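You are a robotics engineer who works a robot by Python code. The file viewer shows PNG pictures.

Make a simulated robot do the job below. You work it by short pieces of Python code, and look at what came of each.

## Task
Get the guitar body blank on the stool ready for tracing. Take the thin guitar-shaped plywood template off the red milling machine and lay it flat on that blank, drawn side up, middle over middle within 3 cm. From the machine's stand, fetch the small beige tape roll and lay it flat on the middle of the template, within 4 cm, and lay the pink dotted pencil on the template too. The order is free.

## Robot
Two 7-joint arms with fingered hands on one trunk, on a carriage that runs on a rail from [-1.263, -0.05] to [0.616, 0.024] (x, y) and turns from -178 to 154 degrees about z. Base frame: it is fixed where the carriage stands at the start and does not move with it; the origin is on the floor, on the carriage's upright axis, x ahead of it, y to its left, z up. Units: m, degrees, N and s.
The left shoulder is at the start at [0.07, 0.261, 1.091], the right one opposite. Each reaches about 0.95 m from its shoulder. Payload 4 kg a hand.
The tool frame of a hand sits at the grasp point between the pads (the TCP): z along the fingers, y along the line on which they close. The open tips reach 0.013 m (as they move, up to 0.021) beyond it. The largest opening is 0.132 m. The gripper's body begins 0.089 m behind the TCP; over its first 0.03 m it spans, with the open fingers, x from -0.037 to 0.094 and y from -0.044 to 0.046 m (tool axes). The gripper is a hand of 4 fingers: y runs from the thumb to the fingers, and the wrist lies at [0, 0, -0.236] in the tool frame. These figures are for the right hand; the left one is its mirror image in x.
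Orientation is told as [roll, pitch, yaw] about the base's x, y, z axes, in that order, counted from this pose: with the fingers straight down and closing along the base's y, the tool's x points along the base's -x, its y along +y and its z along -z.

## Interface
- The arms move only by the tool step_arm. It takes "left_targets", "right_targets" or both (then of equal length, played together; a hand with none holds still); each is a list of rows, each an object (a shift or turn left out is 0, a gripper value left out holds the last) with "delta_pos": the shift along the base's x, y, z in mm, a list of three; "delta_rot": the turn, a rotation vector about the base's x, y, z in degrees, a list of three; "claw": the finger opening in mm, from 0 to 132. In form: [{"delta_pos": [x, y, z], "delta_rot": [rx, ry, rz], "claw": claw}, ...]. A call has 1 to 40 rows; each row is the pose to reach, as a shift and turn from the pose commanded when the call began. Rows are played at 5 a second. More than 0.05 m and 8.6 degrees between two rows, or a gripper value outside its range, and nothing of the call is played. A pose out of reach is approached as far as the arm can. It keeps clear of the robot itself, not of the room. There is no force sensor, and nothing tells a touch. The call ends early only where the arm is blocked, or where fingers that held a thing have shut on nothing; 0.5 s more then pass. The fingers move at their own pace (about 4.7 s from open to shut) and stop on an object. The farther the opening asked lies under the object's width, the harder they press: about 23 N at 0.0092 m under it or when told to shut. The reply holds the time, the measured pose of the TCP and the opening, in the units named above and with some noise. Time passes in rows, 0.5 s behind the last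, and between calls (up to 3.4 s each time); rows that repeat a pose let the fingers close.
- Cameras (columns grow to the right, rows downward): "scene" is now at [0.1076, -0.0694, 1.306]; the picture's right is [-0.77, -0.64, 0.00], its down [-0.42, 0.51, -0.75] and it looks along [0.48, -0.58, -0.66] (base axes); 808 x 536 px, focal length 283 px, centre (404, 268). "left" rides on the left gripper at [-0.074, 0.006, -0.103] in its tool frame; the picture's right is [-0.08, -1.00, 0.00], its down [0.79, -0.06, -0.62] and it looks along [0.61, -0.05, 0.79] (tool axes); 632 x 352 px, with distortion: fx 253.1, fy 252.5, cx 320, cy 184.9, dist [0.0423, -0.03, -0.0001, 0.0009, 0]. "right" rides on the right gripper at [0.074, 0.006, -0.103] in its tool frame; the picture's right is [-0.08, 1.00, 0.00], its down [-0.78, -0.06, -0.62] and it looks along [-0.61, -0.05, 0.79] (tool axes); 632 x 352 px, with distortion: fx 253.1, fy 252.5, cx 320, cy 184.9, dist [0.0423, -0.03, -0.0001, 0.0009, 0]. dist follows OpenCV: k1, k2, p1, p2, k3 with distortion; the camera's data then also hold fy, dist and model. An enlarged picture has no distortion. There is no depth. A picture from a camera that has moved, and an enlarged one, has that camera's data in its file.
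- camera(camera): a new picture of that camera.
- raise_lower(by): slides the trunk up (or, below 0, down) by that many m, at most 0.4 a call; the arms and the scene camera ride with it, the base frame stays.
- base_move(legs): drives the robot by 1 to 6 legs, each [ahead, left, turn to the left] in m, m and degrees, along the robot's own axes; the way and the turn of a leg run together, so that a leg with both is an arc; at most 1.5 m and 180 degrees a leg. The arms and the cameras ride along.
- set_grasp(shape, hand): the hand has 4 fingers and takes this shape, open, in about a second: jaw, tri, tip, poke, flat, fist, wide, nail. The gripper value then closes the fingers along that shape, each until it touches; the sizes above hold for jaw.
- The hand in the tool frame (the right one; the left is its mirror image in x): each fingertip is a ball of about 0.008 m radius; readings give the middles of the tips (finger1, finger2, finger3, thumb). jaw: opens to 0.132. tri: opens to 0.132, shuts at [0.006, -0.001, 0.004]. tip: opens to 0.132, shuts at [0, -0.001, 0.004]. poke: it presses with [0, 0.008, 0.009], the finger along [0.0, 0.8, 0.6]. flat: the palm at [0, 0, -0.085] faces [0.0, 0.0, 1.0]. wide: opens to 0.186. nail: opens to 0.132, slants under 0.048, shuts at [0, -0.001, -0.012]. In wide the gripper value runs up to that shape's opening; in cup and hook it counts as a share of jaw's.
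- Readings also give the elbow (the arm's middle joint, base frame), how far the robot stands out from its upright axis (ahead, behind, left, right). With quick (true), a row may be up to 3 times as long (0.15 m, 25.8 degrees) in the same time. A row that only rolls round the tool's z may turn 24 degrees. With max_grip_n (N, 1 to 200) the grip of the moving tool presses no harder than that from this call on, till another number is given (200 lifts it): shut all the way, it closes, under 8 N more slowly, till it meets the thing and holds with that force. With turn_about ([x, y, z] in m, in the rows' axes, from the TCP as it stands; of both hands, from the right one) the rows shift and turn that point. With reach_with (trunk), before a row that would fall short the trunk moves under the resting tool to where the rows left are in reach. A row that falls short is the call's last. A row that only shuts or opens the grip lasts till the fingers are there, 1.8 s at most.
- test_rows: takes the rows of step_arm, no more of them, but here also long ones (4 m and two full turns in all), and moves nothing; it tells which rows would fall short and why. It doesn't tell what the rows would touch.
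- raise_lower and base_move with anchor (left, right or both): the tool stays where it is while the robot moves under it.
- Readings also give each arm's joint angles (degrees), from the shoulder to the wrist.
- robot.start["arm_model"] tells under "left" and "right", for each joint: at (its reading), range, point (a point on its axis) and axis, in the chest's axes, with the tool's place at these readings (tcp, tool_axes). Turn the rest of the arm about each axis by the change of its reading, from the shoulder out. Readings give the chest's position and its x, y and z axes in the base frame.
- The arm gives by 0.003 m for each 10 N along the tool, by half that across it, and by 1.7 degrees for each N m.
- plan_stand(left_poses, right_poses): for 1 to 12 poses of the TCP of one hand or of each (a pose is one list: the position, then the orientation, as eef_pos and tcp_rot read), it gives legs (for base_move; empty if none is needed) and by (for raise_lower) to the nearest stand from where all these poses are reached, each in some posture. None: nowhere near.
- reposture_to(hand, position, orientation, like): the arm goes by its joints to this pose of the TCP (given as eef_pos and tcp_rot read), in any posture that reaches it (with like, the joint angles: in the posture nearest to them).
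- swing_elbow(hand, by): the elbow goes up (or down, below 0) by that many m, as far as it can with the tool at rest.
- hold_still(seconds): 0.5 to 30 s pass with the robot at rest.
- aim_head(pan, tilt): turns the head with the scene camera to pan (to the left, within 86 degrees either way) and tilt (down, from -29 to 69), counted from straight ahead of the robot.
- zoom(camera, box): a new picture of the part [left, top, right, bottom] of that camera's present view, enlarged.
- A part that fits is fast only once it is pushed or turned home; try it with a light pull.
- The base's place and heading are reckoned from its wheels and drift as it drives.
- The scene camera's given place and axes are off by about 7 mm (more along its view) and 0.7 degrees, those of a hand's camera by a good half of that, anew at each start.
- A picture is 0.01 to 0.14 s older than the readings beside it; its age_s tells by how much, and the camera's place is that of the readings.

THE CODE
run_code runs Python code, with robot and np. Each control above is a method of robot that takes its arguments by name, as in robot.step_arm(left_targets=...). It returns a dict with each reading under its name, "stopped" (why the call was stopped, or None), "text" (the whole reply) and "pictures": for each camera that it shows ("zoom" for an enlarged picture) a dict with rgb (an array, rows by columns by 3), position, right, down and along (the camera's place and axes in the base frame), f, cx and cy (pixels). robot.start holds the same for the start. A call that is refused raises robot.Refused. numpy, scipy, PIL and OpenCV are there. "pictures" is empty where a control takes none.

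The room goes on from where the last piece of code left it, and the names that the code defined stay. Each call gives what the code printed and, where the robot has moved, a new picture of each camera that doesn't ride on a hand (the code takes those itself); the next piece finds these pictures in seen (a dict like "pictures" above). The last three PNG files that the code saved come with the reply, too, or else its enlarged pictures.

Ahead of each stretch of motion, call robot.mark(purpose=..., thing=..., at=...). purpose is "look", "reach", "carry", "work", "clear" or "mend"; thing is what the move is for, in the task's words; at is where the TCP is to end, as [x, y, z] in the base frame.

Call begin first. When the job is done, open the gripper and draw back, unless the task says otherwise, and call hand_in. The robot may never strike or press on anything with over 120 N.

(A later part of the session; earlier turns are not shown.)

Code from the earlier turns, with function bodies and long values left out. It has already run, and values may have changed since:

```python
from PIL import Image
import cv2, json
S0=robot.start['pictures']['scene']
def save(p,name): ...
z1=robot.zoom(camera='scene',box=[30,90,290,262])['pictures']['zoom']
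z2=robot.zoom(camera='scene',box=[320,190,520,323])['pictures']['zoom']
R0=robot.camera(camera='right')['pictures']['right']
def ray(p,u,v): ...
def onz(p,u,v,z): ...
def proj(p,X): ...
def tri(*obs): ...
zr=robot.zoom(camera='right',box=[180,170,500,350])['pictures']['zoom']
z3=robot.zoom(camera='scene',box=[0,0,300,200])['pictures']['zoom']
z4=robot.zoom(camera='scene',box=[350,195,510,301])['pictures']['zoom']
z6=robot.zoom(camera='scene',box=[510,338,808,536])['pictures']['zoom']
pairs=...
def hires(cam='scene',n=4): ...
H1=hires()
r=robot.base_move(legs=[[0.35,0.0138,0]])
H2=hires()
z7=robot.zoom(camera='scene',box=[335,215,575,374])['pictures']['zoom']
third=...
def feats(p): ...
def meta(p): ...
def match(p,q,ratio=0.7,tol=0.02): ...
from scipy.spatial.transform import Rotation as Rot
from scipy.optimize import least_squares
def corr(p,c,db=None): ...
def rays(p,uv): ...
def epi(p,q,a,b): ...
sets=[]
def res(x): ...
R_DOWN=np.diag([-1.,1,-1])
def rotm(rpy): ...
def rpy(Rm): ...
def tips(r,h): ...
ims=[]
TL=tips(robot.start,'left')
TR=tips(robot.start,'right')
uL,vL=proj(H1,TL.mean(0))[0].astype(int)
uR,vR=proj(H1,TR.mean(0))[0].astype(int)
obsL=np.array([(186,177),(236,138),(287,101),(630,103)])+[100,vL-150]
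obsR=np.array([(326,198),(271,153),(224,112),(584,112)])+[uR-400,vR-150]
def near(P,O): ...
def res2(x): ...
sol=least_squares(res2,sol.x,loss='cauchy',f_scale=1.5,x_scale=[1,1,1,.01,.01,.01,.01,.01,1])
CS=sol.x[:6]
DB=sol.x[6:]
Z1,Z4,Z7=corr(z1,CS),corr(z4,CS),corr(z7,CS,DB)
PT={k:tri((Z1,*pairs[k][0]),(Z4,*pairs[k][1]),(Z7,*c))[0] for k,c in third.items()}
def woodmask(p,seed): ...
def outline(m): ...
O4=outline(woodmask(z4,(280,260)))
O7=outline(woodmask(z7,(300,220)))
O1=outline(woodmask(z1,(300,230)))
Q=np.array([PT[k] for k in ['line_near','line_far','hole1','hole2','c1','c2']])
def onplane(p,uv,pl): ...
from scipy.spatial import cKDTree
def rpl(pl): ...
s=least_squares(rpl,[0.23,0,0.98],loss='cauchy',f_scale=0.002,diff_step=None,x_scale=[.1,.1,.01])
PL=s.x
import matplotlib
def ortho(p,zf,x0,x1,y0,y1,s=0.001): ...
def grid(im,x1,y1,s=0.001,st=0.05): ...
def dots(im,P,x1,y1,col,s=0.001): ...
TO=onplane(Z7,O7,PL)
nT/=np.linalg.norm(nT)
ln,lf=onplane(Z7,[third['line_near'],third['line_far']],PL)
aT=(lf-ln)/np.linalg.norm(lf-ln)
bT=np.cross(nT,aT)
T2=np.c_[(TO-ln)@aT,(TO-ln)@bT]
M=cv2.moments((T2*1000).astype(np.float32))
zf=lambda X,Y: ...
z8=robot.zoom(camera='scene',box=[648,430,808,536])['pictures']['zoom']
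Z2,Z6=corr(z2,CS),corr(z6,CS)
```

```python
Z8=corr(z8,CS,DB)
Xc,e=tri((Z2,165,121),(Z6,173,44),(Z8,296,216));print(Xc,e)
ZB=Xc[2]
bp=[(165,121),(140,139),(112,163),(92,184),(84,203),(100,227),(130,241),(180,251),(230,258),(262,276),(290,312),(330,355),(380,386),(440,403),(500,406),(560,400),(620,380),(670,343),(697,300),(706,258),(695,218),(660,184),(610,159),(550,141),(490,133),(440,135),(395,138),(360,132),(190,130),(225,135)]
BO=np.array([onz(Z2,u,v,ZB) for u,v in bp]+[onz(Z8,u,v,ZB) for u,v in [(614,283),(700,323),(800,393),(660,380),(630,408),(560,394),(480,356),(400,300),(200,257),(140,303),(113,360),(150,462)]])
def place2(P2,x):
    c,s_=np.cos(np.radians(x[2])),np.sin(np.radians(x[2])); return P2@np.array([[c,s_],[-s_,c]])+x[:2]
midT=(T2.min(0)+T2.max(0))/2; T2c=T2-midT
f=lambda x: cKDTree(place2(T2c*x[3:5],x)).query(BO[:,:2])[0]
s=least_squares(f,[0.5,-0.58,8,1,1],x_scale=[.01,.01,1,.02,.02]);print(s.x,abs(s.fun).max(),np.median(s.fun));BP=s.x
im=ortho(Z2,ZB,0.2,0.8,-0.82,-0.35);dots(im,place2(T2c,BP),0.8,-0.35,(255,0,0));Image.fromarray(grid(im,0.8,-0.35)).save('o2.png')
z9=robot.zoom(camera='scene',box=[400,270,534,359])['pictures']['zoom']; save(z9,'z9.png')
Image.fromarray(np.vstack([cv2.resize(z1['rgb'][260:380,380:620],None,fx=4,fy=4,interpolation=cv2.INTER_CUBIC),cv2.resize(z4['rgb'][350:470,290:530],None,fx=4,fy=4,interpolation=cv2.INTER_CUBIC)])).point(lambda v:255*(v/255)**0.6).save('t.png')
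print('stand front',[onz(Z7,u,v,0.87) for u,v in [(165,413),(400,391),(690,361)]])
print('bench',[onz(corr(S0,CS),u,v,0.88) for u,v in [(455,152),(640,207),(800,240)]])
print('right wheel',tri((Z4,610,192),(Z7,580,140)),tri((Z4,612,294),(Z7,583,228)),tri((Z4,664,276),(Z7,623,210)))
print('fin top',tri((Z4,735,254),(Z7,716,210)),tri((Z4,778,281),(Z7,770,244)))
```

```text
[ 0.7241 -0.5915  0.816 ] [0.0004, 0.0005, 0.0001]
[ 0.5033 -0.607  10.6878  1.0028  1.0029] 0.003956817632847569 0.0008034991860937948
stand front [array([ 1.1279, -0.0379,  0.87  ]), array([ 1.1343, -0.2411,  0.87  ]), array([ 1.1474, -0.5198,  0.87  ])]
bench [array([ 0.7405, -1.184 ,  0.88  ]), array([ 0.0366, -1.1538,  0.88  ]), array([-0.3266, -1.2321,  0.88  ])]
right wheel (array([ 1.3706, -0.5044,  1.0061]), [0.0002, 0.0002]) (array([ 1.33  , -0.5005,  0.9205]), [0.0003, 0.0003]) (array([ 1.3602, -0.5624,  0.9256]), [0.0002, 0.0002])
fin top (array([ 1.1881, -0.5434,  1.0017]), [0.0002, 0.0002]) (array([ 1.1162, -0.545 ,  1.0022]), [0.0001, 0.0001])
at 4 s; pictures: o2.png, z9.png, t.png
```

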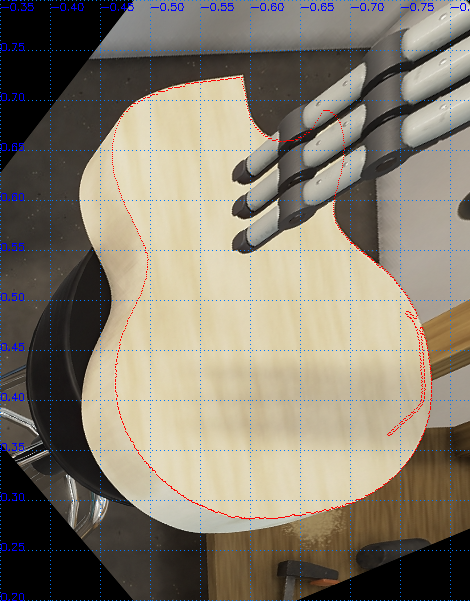

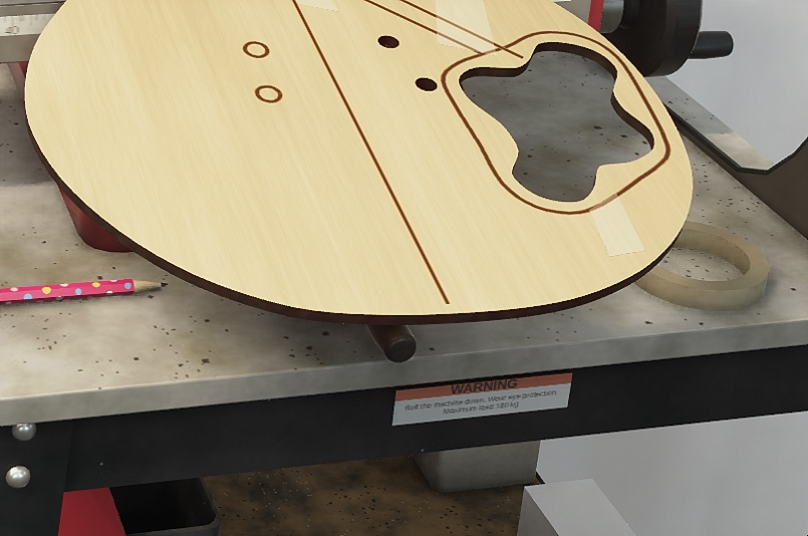

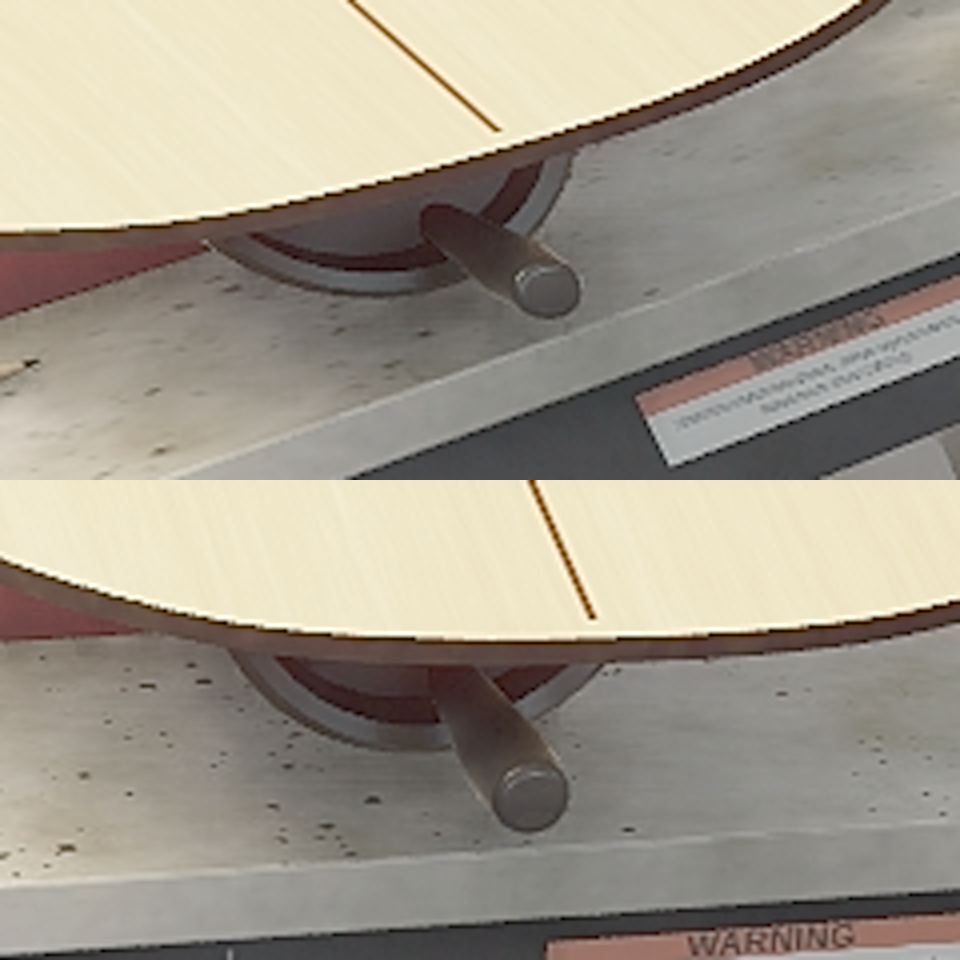

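```python
za=robot.zoom(camera='scene',box=[30,250,230,383])['pictures']['zoom']; save(za,'za.png')
zb=robot.zoom(camera='scene',box=[595,285,795,418])['pictures']['zoom']; save(zb,'zb.png')
R1=robot.camera(camera='right')['pictures']['right']; save(R1,'r.png')
last=r
```

```text
at 4 s; pictures: za.png, zb.png, r.png
```

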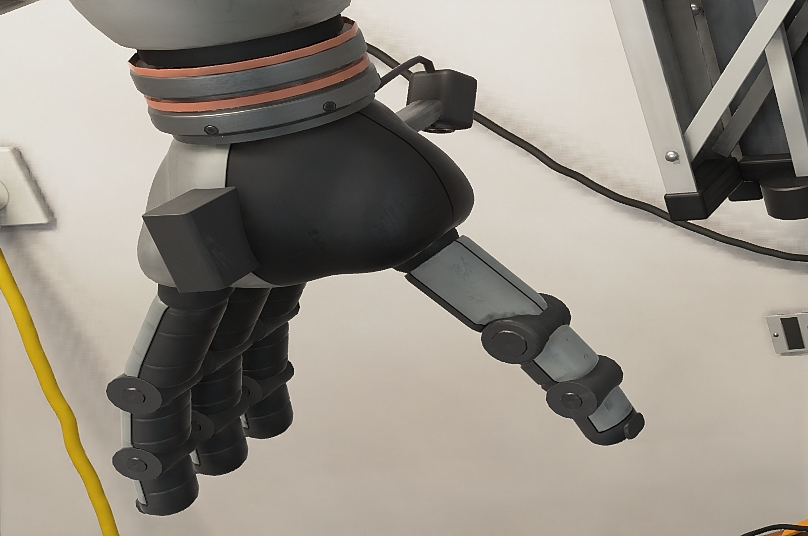

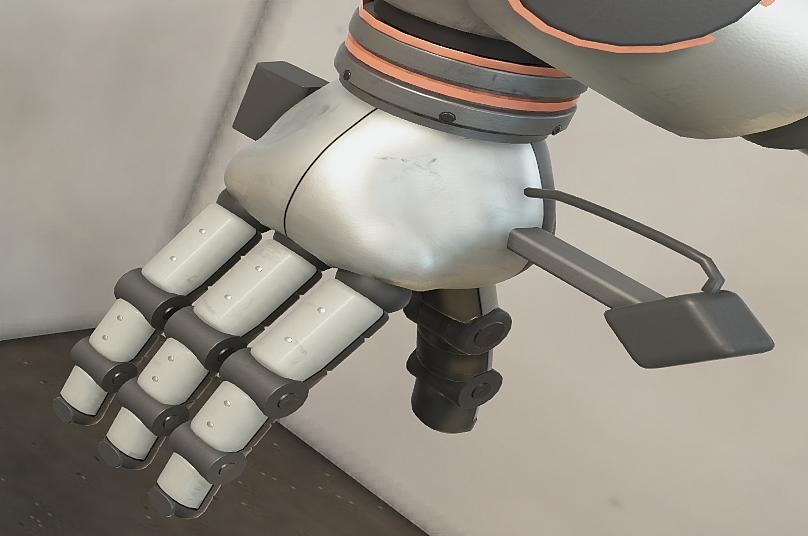

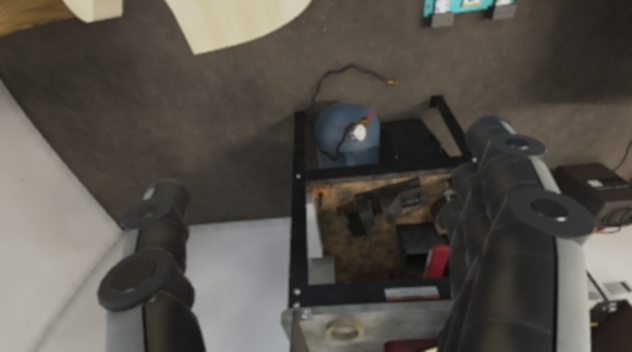

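```python
def pose(r,h): return np.array(r[h+'_eef_pos']),rotm(r[h+'_tcp_rot'])
def in_tool(p,r,h,u,v,x):
    P,Rm=pose(r,h);o,d=ray(p,u,v);o=Rm.T@(o-P);d=Rm.T@d;return o+d*(x-o[0])/d[0]
for u,v,x in [(519,144,.033),(548,211,.034),(148,211,.011),(133,275,.012)]: print(in_tool(R1,last,'right',u,v,x))
ZA=corr(za,CS)
for u,v,x in [(136,465,.033),(134,395,.034),(195,275,.023),(168,487,.023),(570,400,.011),(510,340,.012),(415,245,0),(608,418,0)]: print(in_tool(ZA,last,'left',u,v,x))
AM=robot.start['arm_model']
def fk(h,q):
    m=AM[h];Rm=np.eye(3);t=np.zeros(3);pts=[]
    for i in range(7):
        a=np.array(m['axis'][i]);p=np.array(m['point'][i]);pts.append(Rm@p+t)
        Ri=Rot.from_rotvec(a/np.linalg.norm(a)*np.radians(q[i]-m['at'][i])).as_matrix()
        t=t+Rm@(p-Ri@p);Rm=Rm@Ri
    return Rm@np.array(m['tcp'])+t,Rm@np.array(m['tool_axes']).T,np.array(pts)
def Rside(yaw,pitch,up=1,roll=0):
    z=np.array([np.cos(np.radians(pitch)),0,np.sin(np.radians(pitch))]);y=up*np.array([-z[2],0,z[0]]);x=np.cross(y,z)
    return Rot.from_euler('z',yaw,degrees=True).as_matrix()@Rot.from_euler('x',roll,degrees=True).as_matrix()@np.stack([x,y,z],1)
CMD={h:list(pose(last,h)) for h in ('left','right')}
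def rows_for(h,poses):
    P0,R0_=CMD[h];out=[]
    for P,Rm,c in poses:
        d={'delta_pos':[float(v) for v in (np.array(P)-P0)*1000],'delta_rot':[float(v) for v in np.degrees(Rot.from_matrix(Rm@R0_.T).as_rotvec())]}
        if c is not None: d['claw']=float(c)
        out.append(d)
    return out
for up in (1,-1):
  for pitch in (13,25):
    Rg=Rside(2,pitch,up)
    t=robot.test_rows(right_targets=rows_for('right',[([0.99,-0.262,0.937],Rg,50),([1.115,-0.258,0.966],Rg,50),([1.09,-0.258,1.03],Rside(2,pitch-5,up),50),([0.9,-0.45,1.03],Rside(8,pitch-13,up),50)]))
    print(up,pitch,t['text'])
```

```text
[ 0.033   0.0585 -0.0404]
[ 0.034   0.0477 -0.0673]
[ 0.011  -0.0626 -0.0343]
[ 0.012  -0.0512 -0.0622]
[ 0.033   0.0677 -0.0182]
[ 0.034   0.0552 -0.0507]
[ 0.023   0.0279 -0.0942]
[0.023  0.0722 0.0009]
[ 0.011  -0.0724 -0.0179]
[ 0.012  -0.0593 -0.0499]
[ 0.     -0.0291 -0.0895]
[ 0.     -0.0764  0.0006]
1 13 every row is in reach
right fingertips at the last pose, as now bent (base frame): [[0.902, -0.426, 1.105], [0.905, -0.449, 1.105], [0.908, -0.472, 1.105], [0.904, -0.449, 0.956]]
1 25 every row is in reach
right fingertips at the last pose, as now bent (base frame): [[0.886, -0.429, 1.105], [0.89, -0.451, 1.105], [0.893, -0.474, 1.105], [0.92, -0.447, 0.959]]
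-1 13 right hand would fall short: row 1 (row 1: joint 4, 6 at its end (1 is at the shoulder); short by 0.212 m and 86.0 degrees; another posture of the arm reaches the last pose; with reach_with the robot looks for a place from which the rows are in reach)
right fingertips at the last pose, as now bent (base frame): [[0.908, -0.472, 0.957], [0.905, -0.449, 0.957], [0.902, -0.426, 0.957], [0.904, -0.449, 1.106]]
-1 25 right hand would fall short: row 1, 2 (row 1: joint 4, 6 at its end (1 is at the shoulder); short by 0.233 m and 99.0 degrees; another posture of the arm reaches the last pose; with reach_with the robot looks for a place from which the rows are in reach)
right fingertips at the last pose, as now bent (base frame): [[0.923, -0.47, 0.96], [0.92, -0.447, 0.96], [0.917, -0.424, 0.96], [0.889, -0.452, 1.106]]
at 4 s; pictures: scene
```

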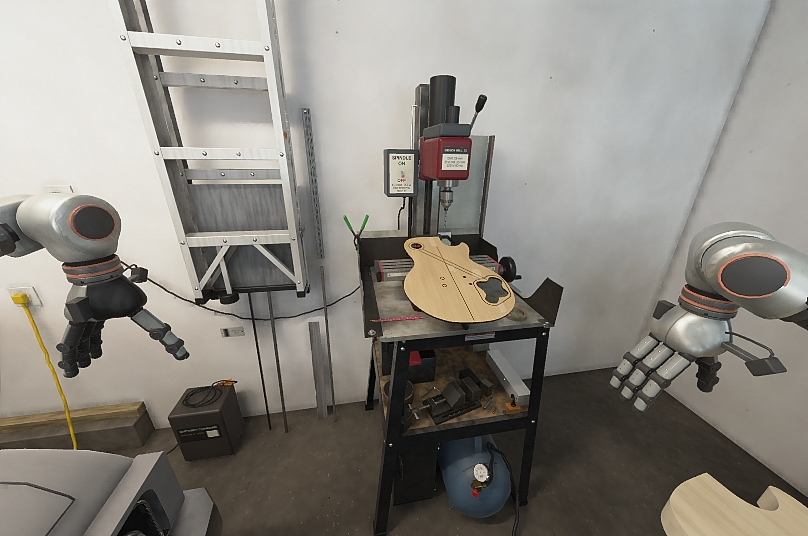

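```python
from scipy.spatial.transform import Slerp
from scipy.ndimage import gaussian_filter1d
def path(start,wps,vp=0.04,vr=7.5,smooth=0.02,nmin=2,ramp=2.0):
    """start,wps: (P,R,claw[,vp]) -> smooth list of poses, 5 a second"""
    pts=[start]+list(wps);T=[0]
    for a,b in zip(pts,pts[1:]):
        v=b[3] if len(b)>3 else vp
        T.append(T[-1]+max(np.linalg.norm(np.array(b[0])-a[0])/v,np.degrees(Rot.from_matrix(b[1]@a[1].T).magnitude())/vr,1e-3))
    T=np.array(T);dt=0.02;pad=ramp/2
    t=np.clip(np.arange(-pad-ramp,T[-1]+pad+ramp,dt),0,T[-1]);tt=np.arange(len(t))*dt-pad-ramp
    P=np.stack([np.interp(t,T,[p[0][i] for p in pts]) for i in range(3)],1)
    q=Slerp(T,Rot.from_matrix([p[1] for p in pts]))(t).as_quat()
    for i in range(1,len(q)):
        if q[i]@q[i-1]<0:q[i]*=-1
    k=np.ones(int(ramp/dt)|1);k/=k.sum()
    sm=lambda A: np.stack([np.convolve(np.pad(A[:,i],len(k)//2,'edge'),k,'valid') for i in range(A.shape[1])],1)
    P=sm(P);q=sm(q);n=max(nmin,int(np.ceil(T[-1]+ramp-0.3)));out=[]
    for s_ in np.linspace(-pad,T[-1]+pad,n+1)[1:]:
        i=np.argmin(abs(tt-s_));c=None if pts[-1][2] is None else float(np.interp(s_,T,[p[2] for p in pts]))
        out.append((P[i],Rot.from_quat(q[i]).as_matrix(),c))
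    out[-1]=(np.array(pts[-1][0],float),pts[-1][1],pts[-1][2]);return out
def simik(h,q,poses,chest,head=0):
    q=np.array(q,float);Rc=Rot.from_euler('z',head,degrees=True).as_matrix();rg=np.array(AM[h]['range']);out=[]
    for P,Rm,*_ in poses:
        Pl=Rc.T@(np.array(P)-chest);Rl=Rc.T@Rm
        for it in range(25):
            p,R_,pts=fk(h,q);e=np.r_[Pl-p,0.3*Rot.from_matrix(Rl@R_.T).as_rotvec()]
            if np.linalg.norm(e)<2e-4:break
            J=np.zeros((6,7))
            for i in range(7):
                q2=q.copy();q2[i]+=0.1;p2,R2,_=fk(h,q2);J[:,i]=np.r_[p2-p,0.3*Rot.from_matrix(R2@R_.T).as_rotvec()]/np.radians(0.1)
            q=np.clip(q+np.degrees(J.T@np.linalg.solve(J@J.T+1e-4*np.eye(6),e)),rg[:,0],rg[:,1])
        out.append((q.copy(),Rc@pts[3]+chest,np.linalg.norm(e)))
    return out
edge=ln+aT*T2[:,0].min()+bT*0.006-nT*0.003
print('edge',edge)
Rg=Rside(2,26,1,0.2)
Ppre=edge-aT*0.045;Pg=edge+aT*0.064
ps=path((*CMD['right'],132),[(Ppre,Rg,38),(Pg,Rg,38)])
for dz in (0,0.15):
    o=simik('right',last['right_joint angles'],ps,np.array(last['chest position'])+[0,0,dz])
    print(dz,len(ps))
    for q,el,e in o[::3]+o[-1:]: print(q.round(0),el,round(e,4))
qg=o[-1][0]
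Rp=Rside(10.7,15,1)
for bx,hd,dz in [(-0.2,0,0.15),(-0.3,0,0.0),(-0.2,-20,0.15),(-0.1,-30,0.15),(-0.15,-30,0.05)]:
    ch=np.array([bx,0.0394*bx,1.091+dz]);Rc=Rot.from_euler('z',hd,degrees=True).as_matrix()
    st=(ch+Rc@(Pg-np.array(last['chest position'])-[0,0,0.15]),Rc@Rg,None)
    o=simik('right',qg,path(st,[([0.27,-0.65,0.82],Rp,None),([0.17,-0.67,0.82],Rp,None)]),ch,hd)
    print(bx,hd,dz,[(q.round(0),el,round(e,4)) for q,el,e in (o[-5],o[-1])])
```

```text
edge [ 1.0485 -0.2573  0.9504]
0 23
[  64.   82.  -37.  124.  103. -113.  -46.] [ 0.4772 -0.6137  1.0836] 0.0002
[ 59.  89. -37. 127. 104. -87. -42.] [ 0.436  -0.6197  1.1008] 0.0
[ 54.  97. -45. 132.  99. -54. -34.] [ 0.3979 -0.6199  1.123 ] 0.0
[ 49.  98. -59. 136.  64. -21.  -4.] [ 0.3956 -0.6201  1.1199] 0.0
[  86.   88. -109.  118.  -64.  -12.  123.] [ 0.4471 -0.6184  1.0788] 0.0001
[  77.   72. -112.  113.  -66.  -48.  130.] [ 0.5388 -0.5932  1.0489] 0.0
[  68.   53. -108.   99.  -64.  -74.  136.] [ 0.6277 -0.5291  0.9917] 0.0
[  72.   43. -106.   81.  -61.  -68.  143.] [ 0.6769 -0.4818  0.9921] 0.0
[  72.   43. -106.   79.  -61.  -67.  144.] [ 0.6811 -0.4772  0.9931] 0.0002
0.15 23
[ 44.  88. -46. 128.  88. -88. -49.] [ 0.4449 -0.6187  1.23  ] 0.0
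[ 41.  93. -49. 130.  88. -62. -44.] [ 0.4223 -0.6206  1.251 ] 0.0
[ 36.  95. -57. 131.  77. -32. -31.] [ 0.4136 -0.6208  1.2565] 0.0001
[-10.  86. -25. 114. -28.   1.  69.] [ 0.4246 -0.6181  1.1982] 0.0002
[-10.  54. -16. 109. -36.  -0.  60.] [ 0.3953 -0.5437  1.0137] 0.0
[ -5.  16.  -3.  98. -42.  13.  44.] [ 0.4042 -0.3483  0.8816] 0.0
[  6. -12.  11.  81. -35.  32.  22.] [ 0.4731 -0.1768  0.8812] 0.0001
[ 23. -13.  14.  63. -30.  34.  15.] [ 0.5713 -0.1728  0.9161] 0.0
[ 24. -13.  14.  61. -30.  34.  14.] [ 0.5805 -0.1742  0.9207] 0.0002
-0.2 0 0.15 [(array([ -7.,  27.,  20.,  52., -18.,  65.,  44.]), array([-0.1422, -0.4495,  0.9139]), np.float64(0.0)), (array([-18.,  29.,  25.,  50., -15.,  76.,  45.]), array([-0.2028, -0.4635,  0.9302]), np.float64(0.0001))]
-0.3 0 0.0 [(array([ -4.,  33.,  18.,  72., -22.,  43.,  57.]), array([-0.2228, -0.4836,  0.7823]), np.float64(0.0)), (array([-20.,  34.,  29.,  77., -19.,  50.,  59.]), array([-0.3058, -0.4928,  0.7984]), np.float64(0.0001))]
-0.2 -20 0.15 [(array([ 18.,  21.,  -2.,  38., -26.,  65.,  43.]), array([-0.1422, -0.45  ,  0.9196]), np.float64(0.0002)), (array([  7.,  28.,   2.,  42., -24.,  73.,  47.]), array([-0.2179, -0.4668,  0.9189]), np.float64(0.0001))]
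-0.1 -30 0.15 [(array([ 15.,  20.,  -6.,  44., -28.,  65.,  46.]), array([-0.1278, -0.4356,  0.911 ]), np.float64(0.0001)), (array([  7.,  29.,  -4.,  44., -26.,  77.,  49.]), array([-0.1957, -0.4539,  0.9194]), np.float64(0.0001))]
-0.15 -30 0.05 [(array([ 15.,  23.,  -8.,  61., -30.,  51.,  56.]), array([-0.1869, -0.4495,  0.8164]), np.float64(0.0)), (array([  4.,  32.,  -3.,  66., -27.,  60.,  60.]), array([-0.2687, -0.4636,  0.8268]), np.float64(0.0002))]
at 4 s; pictures: none, as the robot has not moved
```

```python
robot.mark(purpose='reach',thing='plywood template',at=[float(v) for v in Pg])
last=robot.raise_lower(by=0.15,anchor='right')
def show(r,hs=('left','right')):
    print('t',r['time'],'stopped',r['stopped'],'base',r['robot x, y, heading'],'chest',r['chest position'])
    for h in hs: print(h,r[h+'_eef_pos'],r[h+'_tcp_rot'],'gap',r[h+'_finger_gap'],'q',r[h+'_joint angles'],'elbow',r[h+'_elbow'])
show(last)
CMD={h:list(pose(last,h)) for h in ('left','right')}
H3=hires()
m=match(H2,H3);m=[x for x in m if np.linalg.norm(x[2]-x[3])>3];print(len(m))
m13=match(H1,H3);m13=[x for x in m13 if np.linalg.norm(x[2]-x[3])>3];print(len(m13))
def zoomat(X,w=200,name=None,cam='scene'):
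    p=robot.camera(camera=cam)['pictures'][cam];H,W=p['rgb'].shape[:2]
    u,v=proj(corr(p,CS) if cam=='scene' else p,np.array(X))[0];h=w*H/W
    l=float(np.clip(u-w/2,0,W-w));t=float(np.clip(v-h/2,0,H-h))
    z=robot.zoom(camera=cam,box=[l,t,l+w,t+h])['pictures']['zoom']
    if name: save(z,name)
    return z
z10=zoomat([1.22,-0.27,0.95],220,'z10.png')
ps=path((*CMD['right'],132),[(Ppre,Rg,38)])
print(len(ps),robot.test_rows(right_targets=rows_for('right',ps))['text'])
```

```text
t 6.9 stopped None base [0.3322, 0.0158, 0.2] chest [0.333, 0.014, 1.2422]
left [0.9271, 0.4092, 1.1651] [-0.1, 0.0, 0.0] gap 0.1316 q [113.1, 52.9, -101.4, 73.6, -78.7, 100.8, -69.5] elbow [0.6337, 0.5503, 1.3319]
right [0.7608, -0.4779, 0.9911] [-0.1, 0.0, 0.1] gap 0.1319 q [44.9, 87.2, -46.2, 128.4, 87.7, -90.3, -49.6] elbow [0.449, -0.6172, 1.227]
777
294
20 every row is in reach
right fingertips at the last pose, as now bent (base frame): [[0.976, -0.237, 1.01], [0.977, -0.26, 1.01], [0.978, -0.283, 1.01], [1.042, -0.257, 0.876]]
at 7 s; pictures: scene, z10.png
```

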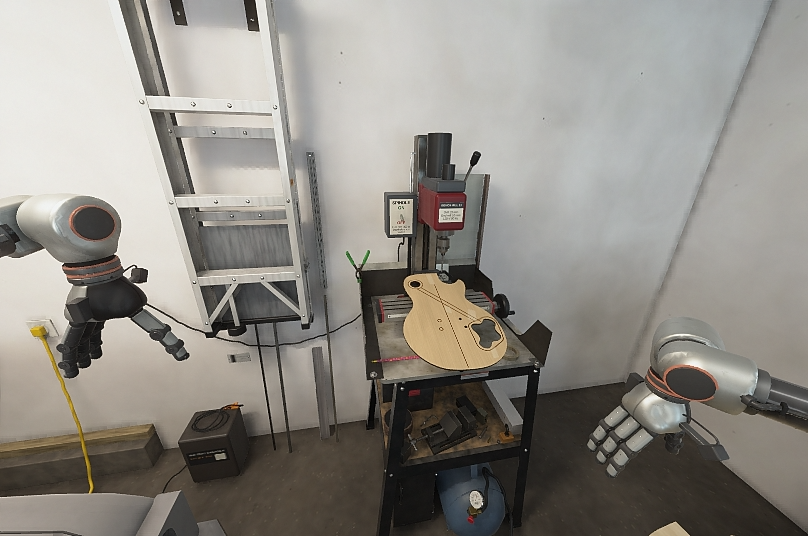

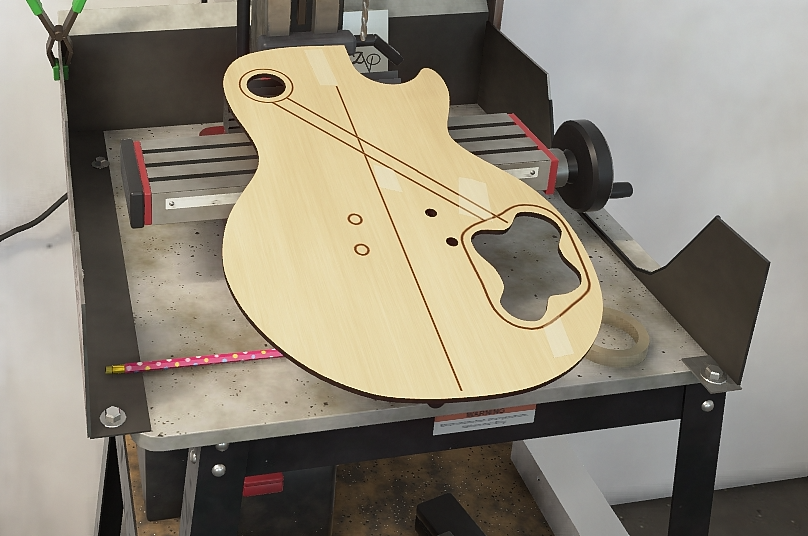

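```python
Z10=corr(z10,CS,DB)
fourth={'line_near':(462,390),'line_far':(336.5,86),'hole1':(431,213),'hole2':(452.5,241.5),'c1':(354.5,219),'c2':(362,249.5),'pen_end':(106,370),'boltL':(112,413),'boltR':(714,371)}
for k,c in fourth.items(): print(k,PT[k],tri((Z7,*third[k]),(Z10,*c)))
print(tri((Z7,369,49),(Z10,363,41)))
# joint adjustment with the new view
sets2=[(p,q,0,mv,a,b) for p,q,mv,a,b in sets]+[(H2,H3,1,2,np.array([x[2] for x in m]),np.array([x[3] for x in m])),(H1,H3,0,2,np.array([x[2] for x in m13]),np.array([x[3] for x in m13]))]
m12=match(H1,H2);d23={x[0]:x for x in m};trip=[(x[2],x[3],d23[x[1]][3]) for x in m12 if x[1] in d23 and np.linalg.norm(x[2]-x[3])>3];trip=np.array(trip);print(len(trip))
def tri2(p,q,a,b):
    d1=rays(p,a);d2=rays(q,b);w=p['position']-q['position'];B=(d1*d2).sum(1);D=d1@w;E=d2@w
    s=(B*E-D)/(1-B*B);t=(E-B*D)/(1-B*B);return (p['position']+d1*s[:,None]+q['position']+d2*t[:,None])/2
def cam_(p,x,k):
    if k==0: return corr(p,x[:6])
    if k==1: return corr(p,x[:6],x[6:9])
    return corr(p,x[:6]+np.r_[x[9:12],0,0,0],x[6:9])
def res3(x):
    r=[epi(cam_(p,x,k1),cam_(q,x,k2),a,b)/(0.5/min(p['f'],q['f'])) for p,q,k1,k2,a,b in sets2]
    X=tri2(cam_(H2,x,1),cam_(H3,x,2),trip[:,1],trip[:,2]);r.append((proj(cam_(H1,x,0),X)-trip[:,0]).ravel()/0.7)
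    P=corr(H1,x[:6]);r+=[near(proj(P,TL),obsL).ravel()/5,near(proj(P,TR),obsR).ravel()/7,x[:3]/0.5,x[3:6]/[0.005,0.005,0.01],x[6:9]/[0.005,0.002,0.2],x[9:12]/0.02]
    return np.concatenate(r)
s3=least_squares(res3,np.r_[sol.x,0,0,0],loss='cauchy',f_scale=1.5,x_scale=[1,1,1,.01,.01,.01,.01,.01,1,1,1,1]);print(s3.x,np.median(abs(s3.fun)))
for k,c in fourth.items(): print(k,tri((cam_(z4,s3.x,0),*pairs[k][1]),(cam_(z7,s3.x,1),*third[k]),(cam_(z10,s3.x,2),*c)))
```

```text
line_near [ 1.0559 -0.2638  0.9537] (array([ 1.0611, -0.2663,  0.9503]), [0.0001, 0.0001])
line_far [ 1.4178 -0.2523  1.0373] (array([ 1.4183, -0.2524,  1.0371]), [0.0002, 0.0002])
hole1 [ 1.2321 -0.2953  0.996 ] (array([ 1.2368, -0.2971,  0.9937]), [0.0001, 0.0001])
hole2 [ 1.1974 -0.3032  0.9879] (array([ 1.2035, -0.3061,  0.9849]), [0.0003, 0.0003])
c1 [ 1.2295 -0.2249  0.9964] (array([ 1.2345, -0.2263,  0.9944]), [0.0003, 0.0003])
c2 [ 1.1944 -0.2221  0.9882] (array([ 1.2004, -0.2242,  0.9855]), [0.0, 0.0])
pen_end [ 1.1992 -0.0019  0.8804] (array([ 1.2036, -0.002 ,  0.8778]), [0.0002, 0.0002])
boltL [ 1.1519 -0.0057  0.8773] (array([ 1.1506, -0.0052,  0.8779]), [0.0, 0.0])
boltR [ 1.1353 -0.5314  0.8769] (array([ 1.1337, -0.531 ,  0.8788]), [0.0003, 0.0003])
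(array([ 1.3457, -0.2561,  1.1178]), [0.0, 0.0])
171
[ 0.0318  0.4548 -0.5873 -0.0038 -0.0005 -0.0156 -0.0003  0.0003 -0.0149
  0.0039 -0.0081  0.0013] 0.37963632575422934
line_near (array([ 1.0614, -0.2658,  0.9511]), [0.0004, 0.0001, 0.0003])
line_far (array([ 1.4224, -0.2534,  1.036 ]), [0.0005, 0.0004, 0.0003])
hole1 (array([ 1.2374, -0.2968,  0.9941]), [0.0002, 0.0001, 0.0002])
hole2 (array([ 1.2034, -0.3054,  0.9857]), [0.0001, 0.0002, 0.0003])
c1 (array([ 1.2353, -0.226 ,  0.9945]), [0.0004, 0.0006, 0.0003])
c2 (array([ 1.2004, -0.2237,  0.9862]), [0.0003, 0.0003, 0.0002])
pen_end (array([ 1.2053, -0.0022,  0.8775]), [0.0003, 0.0003, 0.0001])
boltL (array([ 1.1518, -0.0054,  0.8779]), [0.0004, 0.0001, 0.0002])
boltR (array([ 1.1387, -0.5337,  0.8756]), [0.0009, 0.0007, 0.0004])
at 7 s; pictures: none, as the robot has not moved
```

```python
CS=s3.x[:6];DB=s3.x[6:9]
ln=np.array([1.0614,-0.2658,0.9511]);lf=np.array([1.4224,-0.2534,1.036]);aT=(lf-ln)/np.linalg.norm(lf-ln);bT=np.cross([0,0,1],aT);bT/=np.linalg.norm(bT);nT=np.cross(aT,bT)
edge=ln-aT*0.0066+bT*0.006-nT*0.003
Ppre=edge-aT*0.045;Pg=edge+aT*0.064;Rg=Rside(2,26,1)
CL={'left':132,'right':132}
def play(L=None,R=None,**kw):
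    global last
    n=max(len(L or []),len(R or []));a={}
    for h,ps in (('left',L),('right',R)):
        if ps: a[h+'_targets']=rows_for(h,list(ps)+[ps[-1]]*(n-len(ps)))
    last=robot.step_arm(**a,**kw)
    for h,ps in (('left',L),('right',R)):
        if ps:
            if ps[-1][2] is not None: CL[h]=ps[-1][2]
            CMD[h]=[np.array(ps[-1][0]),ps[-1][1]] if not last['stopped'] else list(pose(last,h))
    show(last,[h for h,ps in (('left',L),('right',R)) if ps])
    extra=[l for l in last['text'].split('\n') if l.split(':')[0] not in last]
    if extra: print(extra)
    return last
def cur(h): return (*CMD[h],CL[h])
robot.mark(purpose='reach',thing='plywood template',at=[float(v) for v in Pg])
play(R=path(cur('right'),[(Ppre,Rg,38)]))
print(Ppre,rpy(Rg),last['right_fingertips'])
R2=robot.camera(camera='right')['pictures']['right']
R2h=hires('right',2);save(R2h,'r.png');print(meta(R2h))
z11=zoomat([1.0,-0.26,0.94],200,'z11.png')
```

```text
t 12.8 stopped None base [0.3322, 0.0159, 0.2] chest [0.3337, 0.0143, 1.2419]
right [1.012, -0.2609, 0.9392] [116.3, 0.3, -87.9] gap 0.0365 q [5.2, -4.0, -2.0, 83.3, -2.9, 27.7, -0.8] elbow [0.4674, -0.2199, 0.8735]
[ 1.0117 -0.2615  0.9364] [116.   0. -88.] [[0.0231, 0.0249, 0.0052], [0.0, 0.0251, 0.0041], [-0.0229, 0.0247, 0.0049], [-0.0001, -0.027, 0.0023]]
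{'position': array([ 0.9151, -0.1907,  0.898 ]), 'right': array([-0.4389, -0.0957,  0.8934]), 'down': array([-0.4972, -0.8024, -0.3301]), 'along': array([ 0.7485, -0.5891,  0.3046]), 'f': 451.2, 'cx': 636.9, 'cy': 366.7, 'age_s': 0.043}
at 13 s; pictures: scene, r.png, z11.png
```

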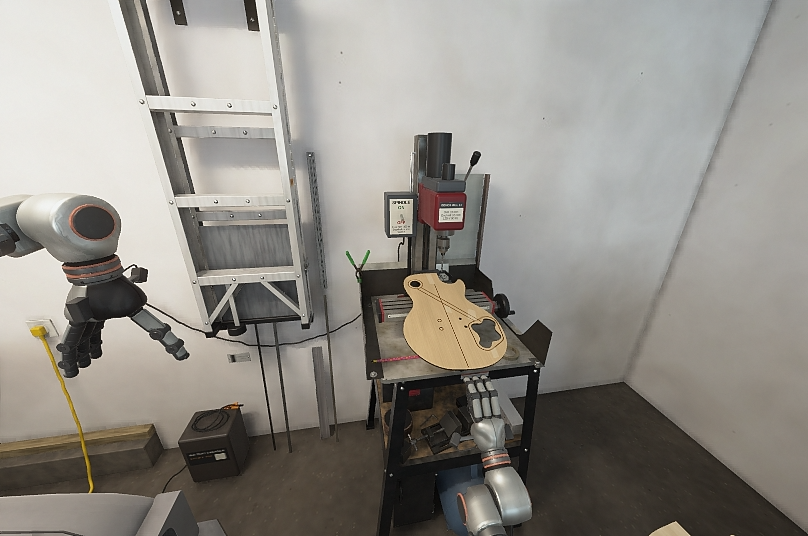

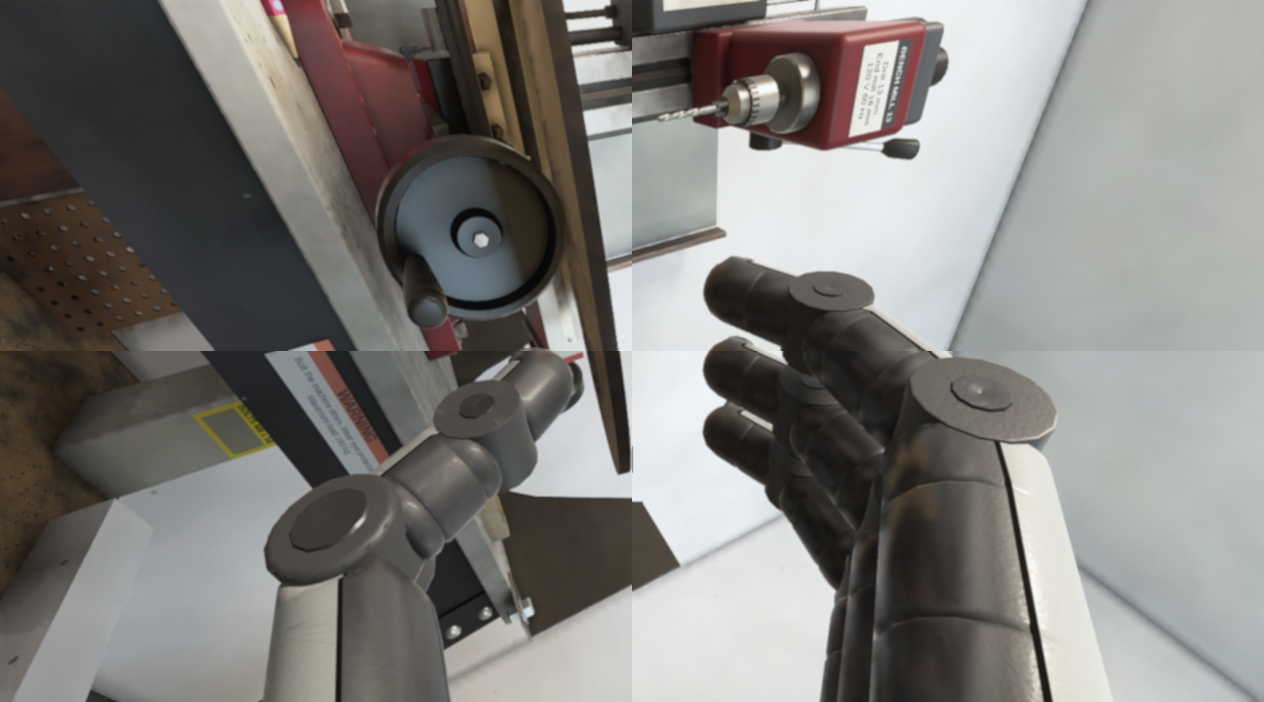

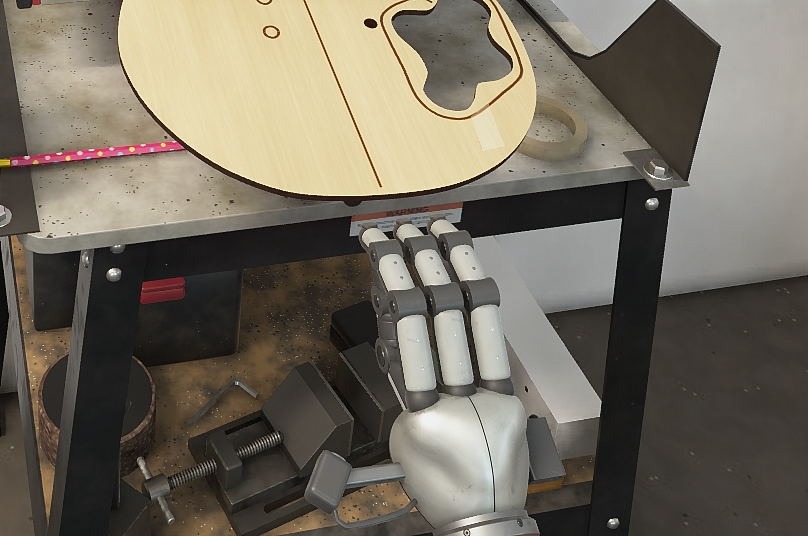

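```python
def overlay(p,sets_,name,k=2):
    im=cv2.resize(p['rgb'],None,fx=k,fy=k,interpolation=cv2.INTER_CUBIC)
    for P,col,rad in sets_:
        P=np.atleast_2d(P)
        for (u,v),X in zip(proj(p,P),P):
            d=(X-p['position'])@p['along']
            if d>0.02 and d>0.5*np.linalg.norm(X-p['position']): cv2.circle(im,(int(u*k),int(v*k)),int(k*rad*p['f']/d),col,1)
    Image.fromarray(im).save(name)
TW=ln+T2[:,:1]*aT+T2[:,1:]*bT
overlay(R2,[(TW[::12],(255,0,0),0.0006),(tips(last,'right'),(0,255,0),0.008),([[1.1165,-0.271,0.89],[1.348,-0.257,1.117],[1.208,-0.18,0.876]],(0,255,255),0.005)],'r.png')
overlay(corr(z11,CS),[(tips(last,'right'),(0,255,0),0.008)],'t.png',1)
pre_r=last
```

```text
at 13 s; pictures: r.png, t.png
```

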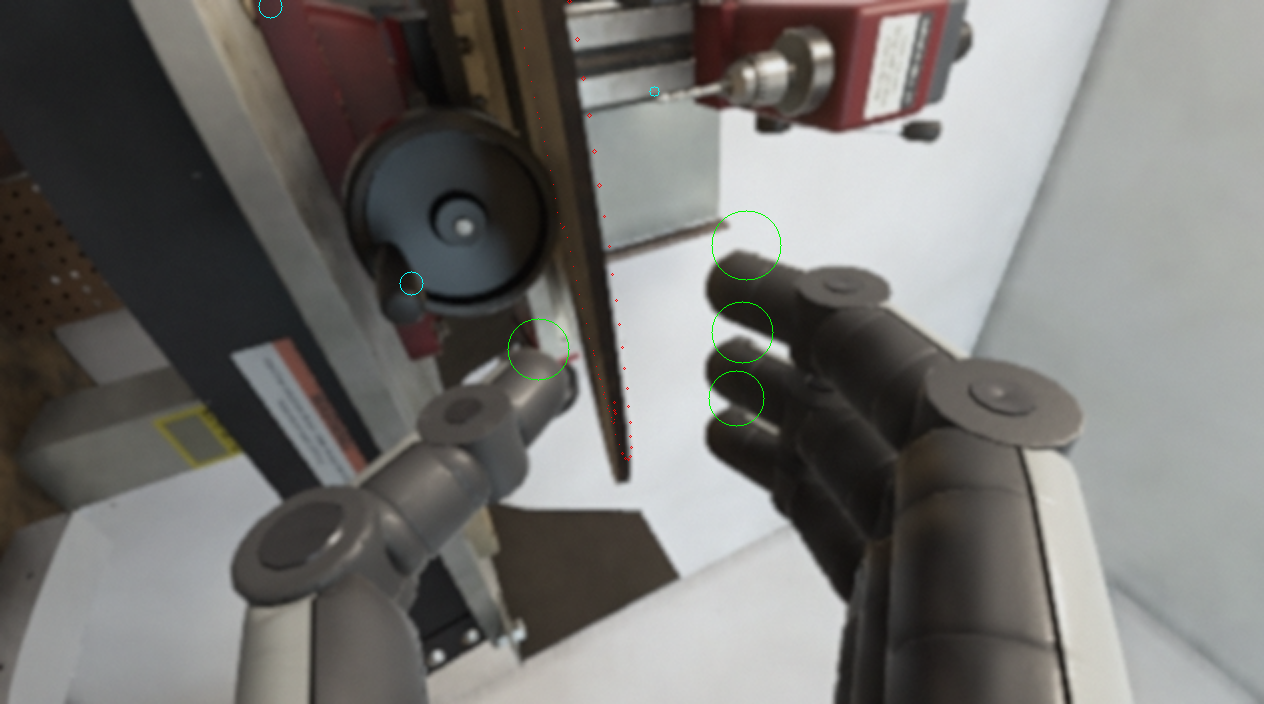

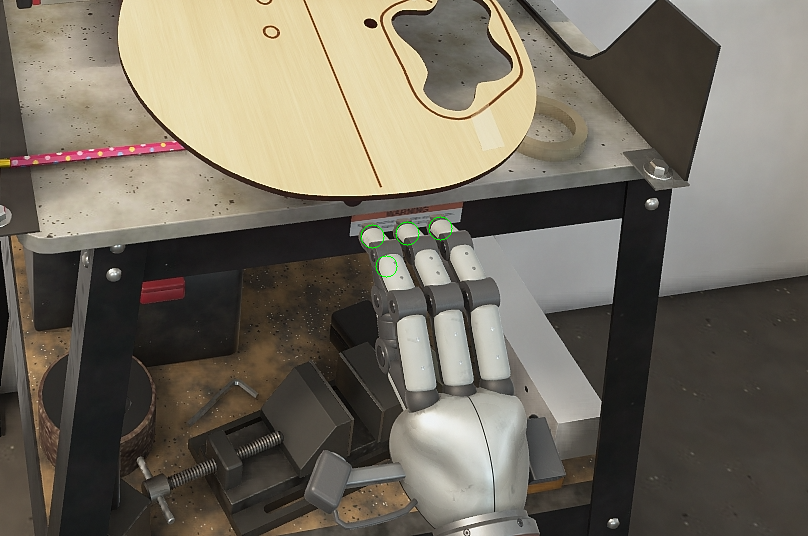

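```python
Xs=np.vstack([tips(last,'right'),[[1.1165,-0.271,0.89],[1.348,-0.257,1.117]]])
uv=np.array([(741,286),(737,369),(735,436),(540,381),(405,304),(657,99)])/2
f=lambda c: np.r_[((proj(corr(R2,c),Xs)-uv)/1.0).ravel(),c[:3]/0.4,c[3:]/[0.004,0.005,0.007]]
s=least_squares(f,np.zeros(6),x_scale=[1,1,1,.01,.01,.01]);CR=s.x;print(CR,s.fun.round(1))
C2=corr(R2,CR)
for u,v,x in [(843,286,.033),(1001,397,.035),(463,411,.011),(299,532,.013)]: print(in_tool(C2,last,'right',u/2,v/2,x))
print('inner proximal',[in_tool(C2,last,'right',u/2,v/2,0.023) for u,v in [(897,470),(890,580),(885,700)]])
overlay(C2,[(TW[::6],(255,0,0),0.0006),(tips(last,'right'),(0,255,0),0.008)],'r.png')
print('wheel hub',tri((C2,465/2,227/2),(corr(z4,CS),392,372)))
```

```text
[-0.2464  0.0484 -0.4849  0.0008 -0.0096  0.0003] [ 1.2  0.1  1.2  0.  -0.9 -2.5 -2.7  1.5  1.8  0.3 -0.8  0.7 -0.6  0.1
 -1.2  0.2 -1.9  0. ]
[ 0.033   0.0392 -0.0144]
[ 0.035   0.0481 -0.0479]
[ 0.011  -0.0363 -0.019 ]
[ 0.013  -0.054  -0.0484]
inner proximal [array([ 0.023 ,  0.0378, -0.049 ]), array([ 0.023 ,  0.0308, -0.0651]), array([ 0.023 ,  0.0257, -0.0773])]
wheel hub (array([ 1.1569, -0.2572,  0.9223]), [0.0031, 0.0031])
at 13 s; pictures: r.png
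```

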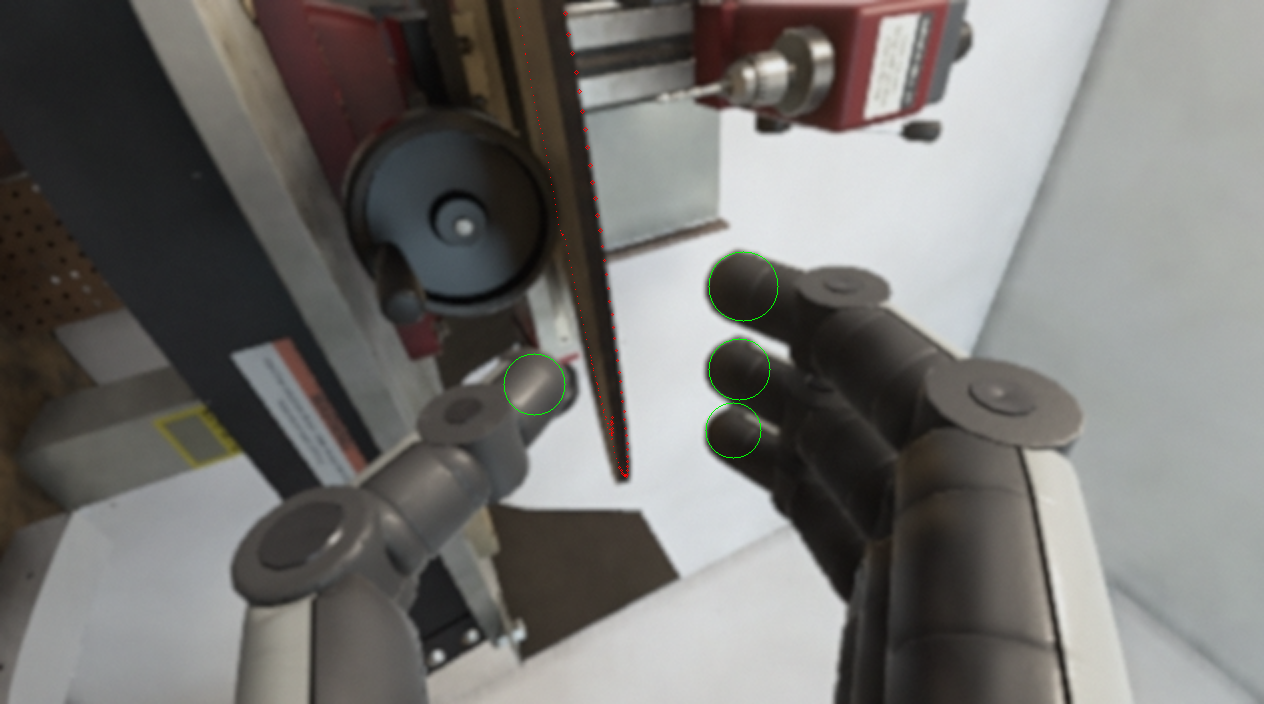

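```python
Z1,Z4,Z7=corr(z1,CS),corr(z4,CS),corr(z7,CS,DB)
print('crank',tri((Z1,517,333),(Z4,423,430),(Z7,443,381),(C2,405/2,304/2)))
ob=[(C2,np.array([(360,210),(385,155),(450,131),(520,160),(546,215),(525,275),(465,303)])/2),
(Z4,(np.array([(272,660),(310,700),(370,722),(420,722),(540,680)])-[0,480])/4+[290,350]),
(Z1,np.array([(250,235),(300,258),(380,270),(440,262),(510,220),(545,165)])/4+[380,260])]
nW=np.array([np.cos(0.035),np.sin(0.035),0])
def f(x):
    r=[]
    for p,uv in ob:
        d=rays(p,uv);o=p['position'];X=o+d*(((x[:3]-o)@nW)/(d@nW))[:,None];r.append(np.linalg.norm(X-x[:3],axis=1)-x[3])
    return np.concatenate(r)
s=least_squares(f,[1.16,-0.257,0.92,0.04]);print(s.x,abs(s.fun).max())
Rg=Rside(2,31,1);Pg=ln-aT*0.0066+bT*0.021-nT*0.003+aT*0.070
print(Pg,'thumb tip',Pg+Rg@[0,-0.019,0.004],'knuckle',Pg+Rg@[0,-0.051,-0.047])
```

```text
crank (array([ 1.1188, -0.2714,  0.8892]), [0.0009, 0.0002, 0.0006, 0.0004])
[ 1.1772 -0.2649  0.9226  0.0417] 0.0016779066822782199
[ 1.123  -0.2427  0.9627] thumb tip [ 1.1363 -0.2422  0.9485] knuckle [ 1.109  -0.2432  0.8948]
at 13 s; pictures: none, as the robot has not moved
```

```python
Rg=Rside(2,29.5,1);Pg=ln-aT*0.0066+bT*0.021-nT*0.003+aT*0.075+[0,0,-0.0015]
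robot.mark(purpose='reach',thing='plywood template',at=[float(v) for v in Pg])
ps=path(cur('right'),[(Pg-aT*0.04,Rg,30),(Pg,Rg,22)],vp=0.02)
ps+=[(Pg,Rg,0)]
play(R=ps)
print(Pg,last['right_fingertips'])
def hand(h,name=None,k=2):
    p=robot.camera(camera=h)['pictures'][h]
    if name: Image.fromarray(cv2.resize(p['rgb'],None,fx=k,fy=k,interpolation=cv2.INTER_CUBIC)).save(name)
    return p
R3=hand('right','r.png');z12=zoomat([1.15,-0.27,0.95],240,'z12.png')
```

```text
t 16.4 stopped None base [0.3323, 0.0158, 0.2] chest [0.3338, 0.0142, 1.2419]
right [1.1294, -0.244, 0.9647] [119.3, 0.1, -87.9] gap 0.0052 q [26.0, -4.4, -3.3, 57.5, 2.2, 35.8, -5.1] elbow [0.5949, -0.215, 0.9214]
[ 1.1279 -0.2425  0.9623] [[0.0228, 0.0092, 0.0049], [-0.0002, 0.0091, 0.0048], [-0.0221, 0.0101, 0.004], [-0.0003, -0.009, 0.0032]]
at 16 s; pictures: scene, r.png, z12.png
```

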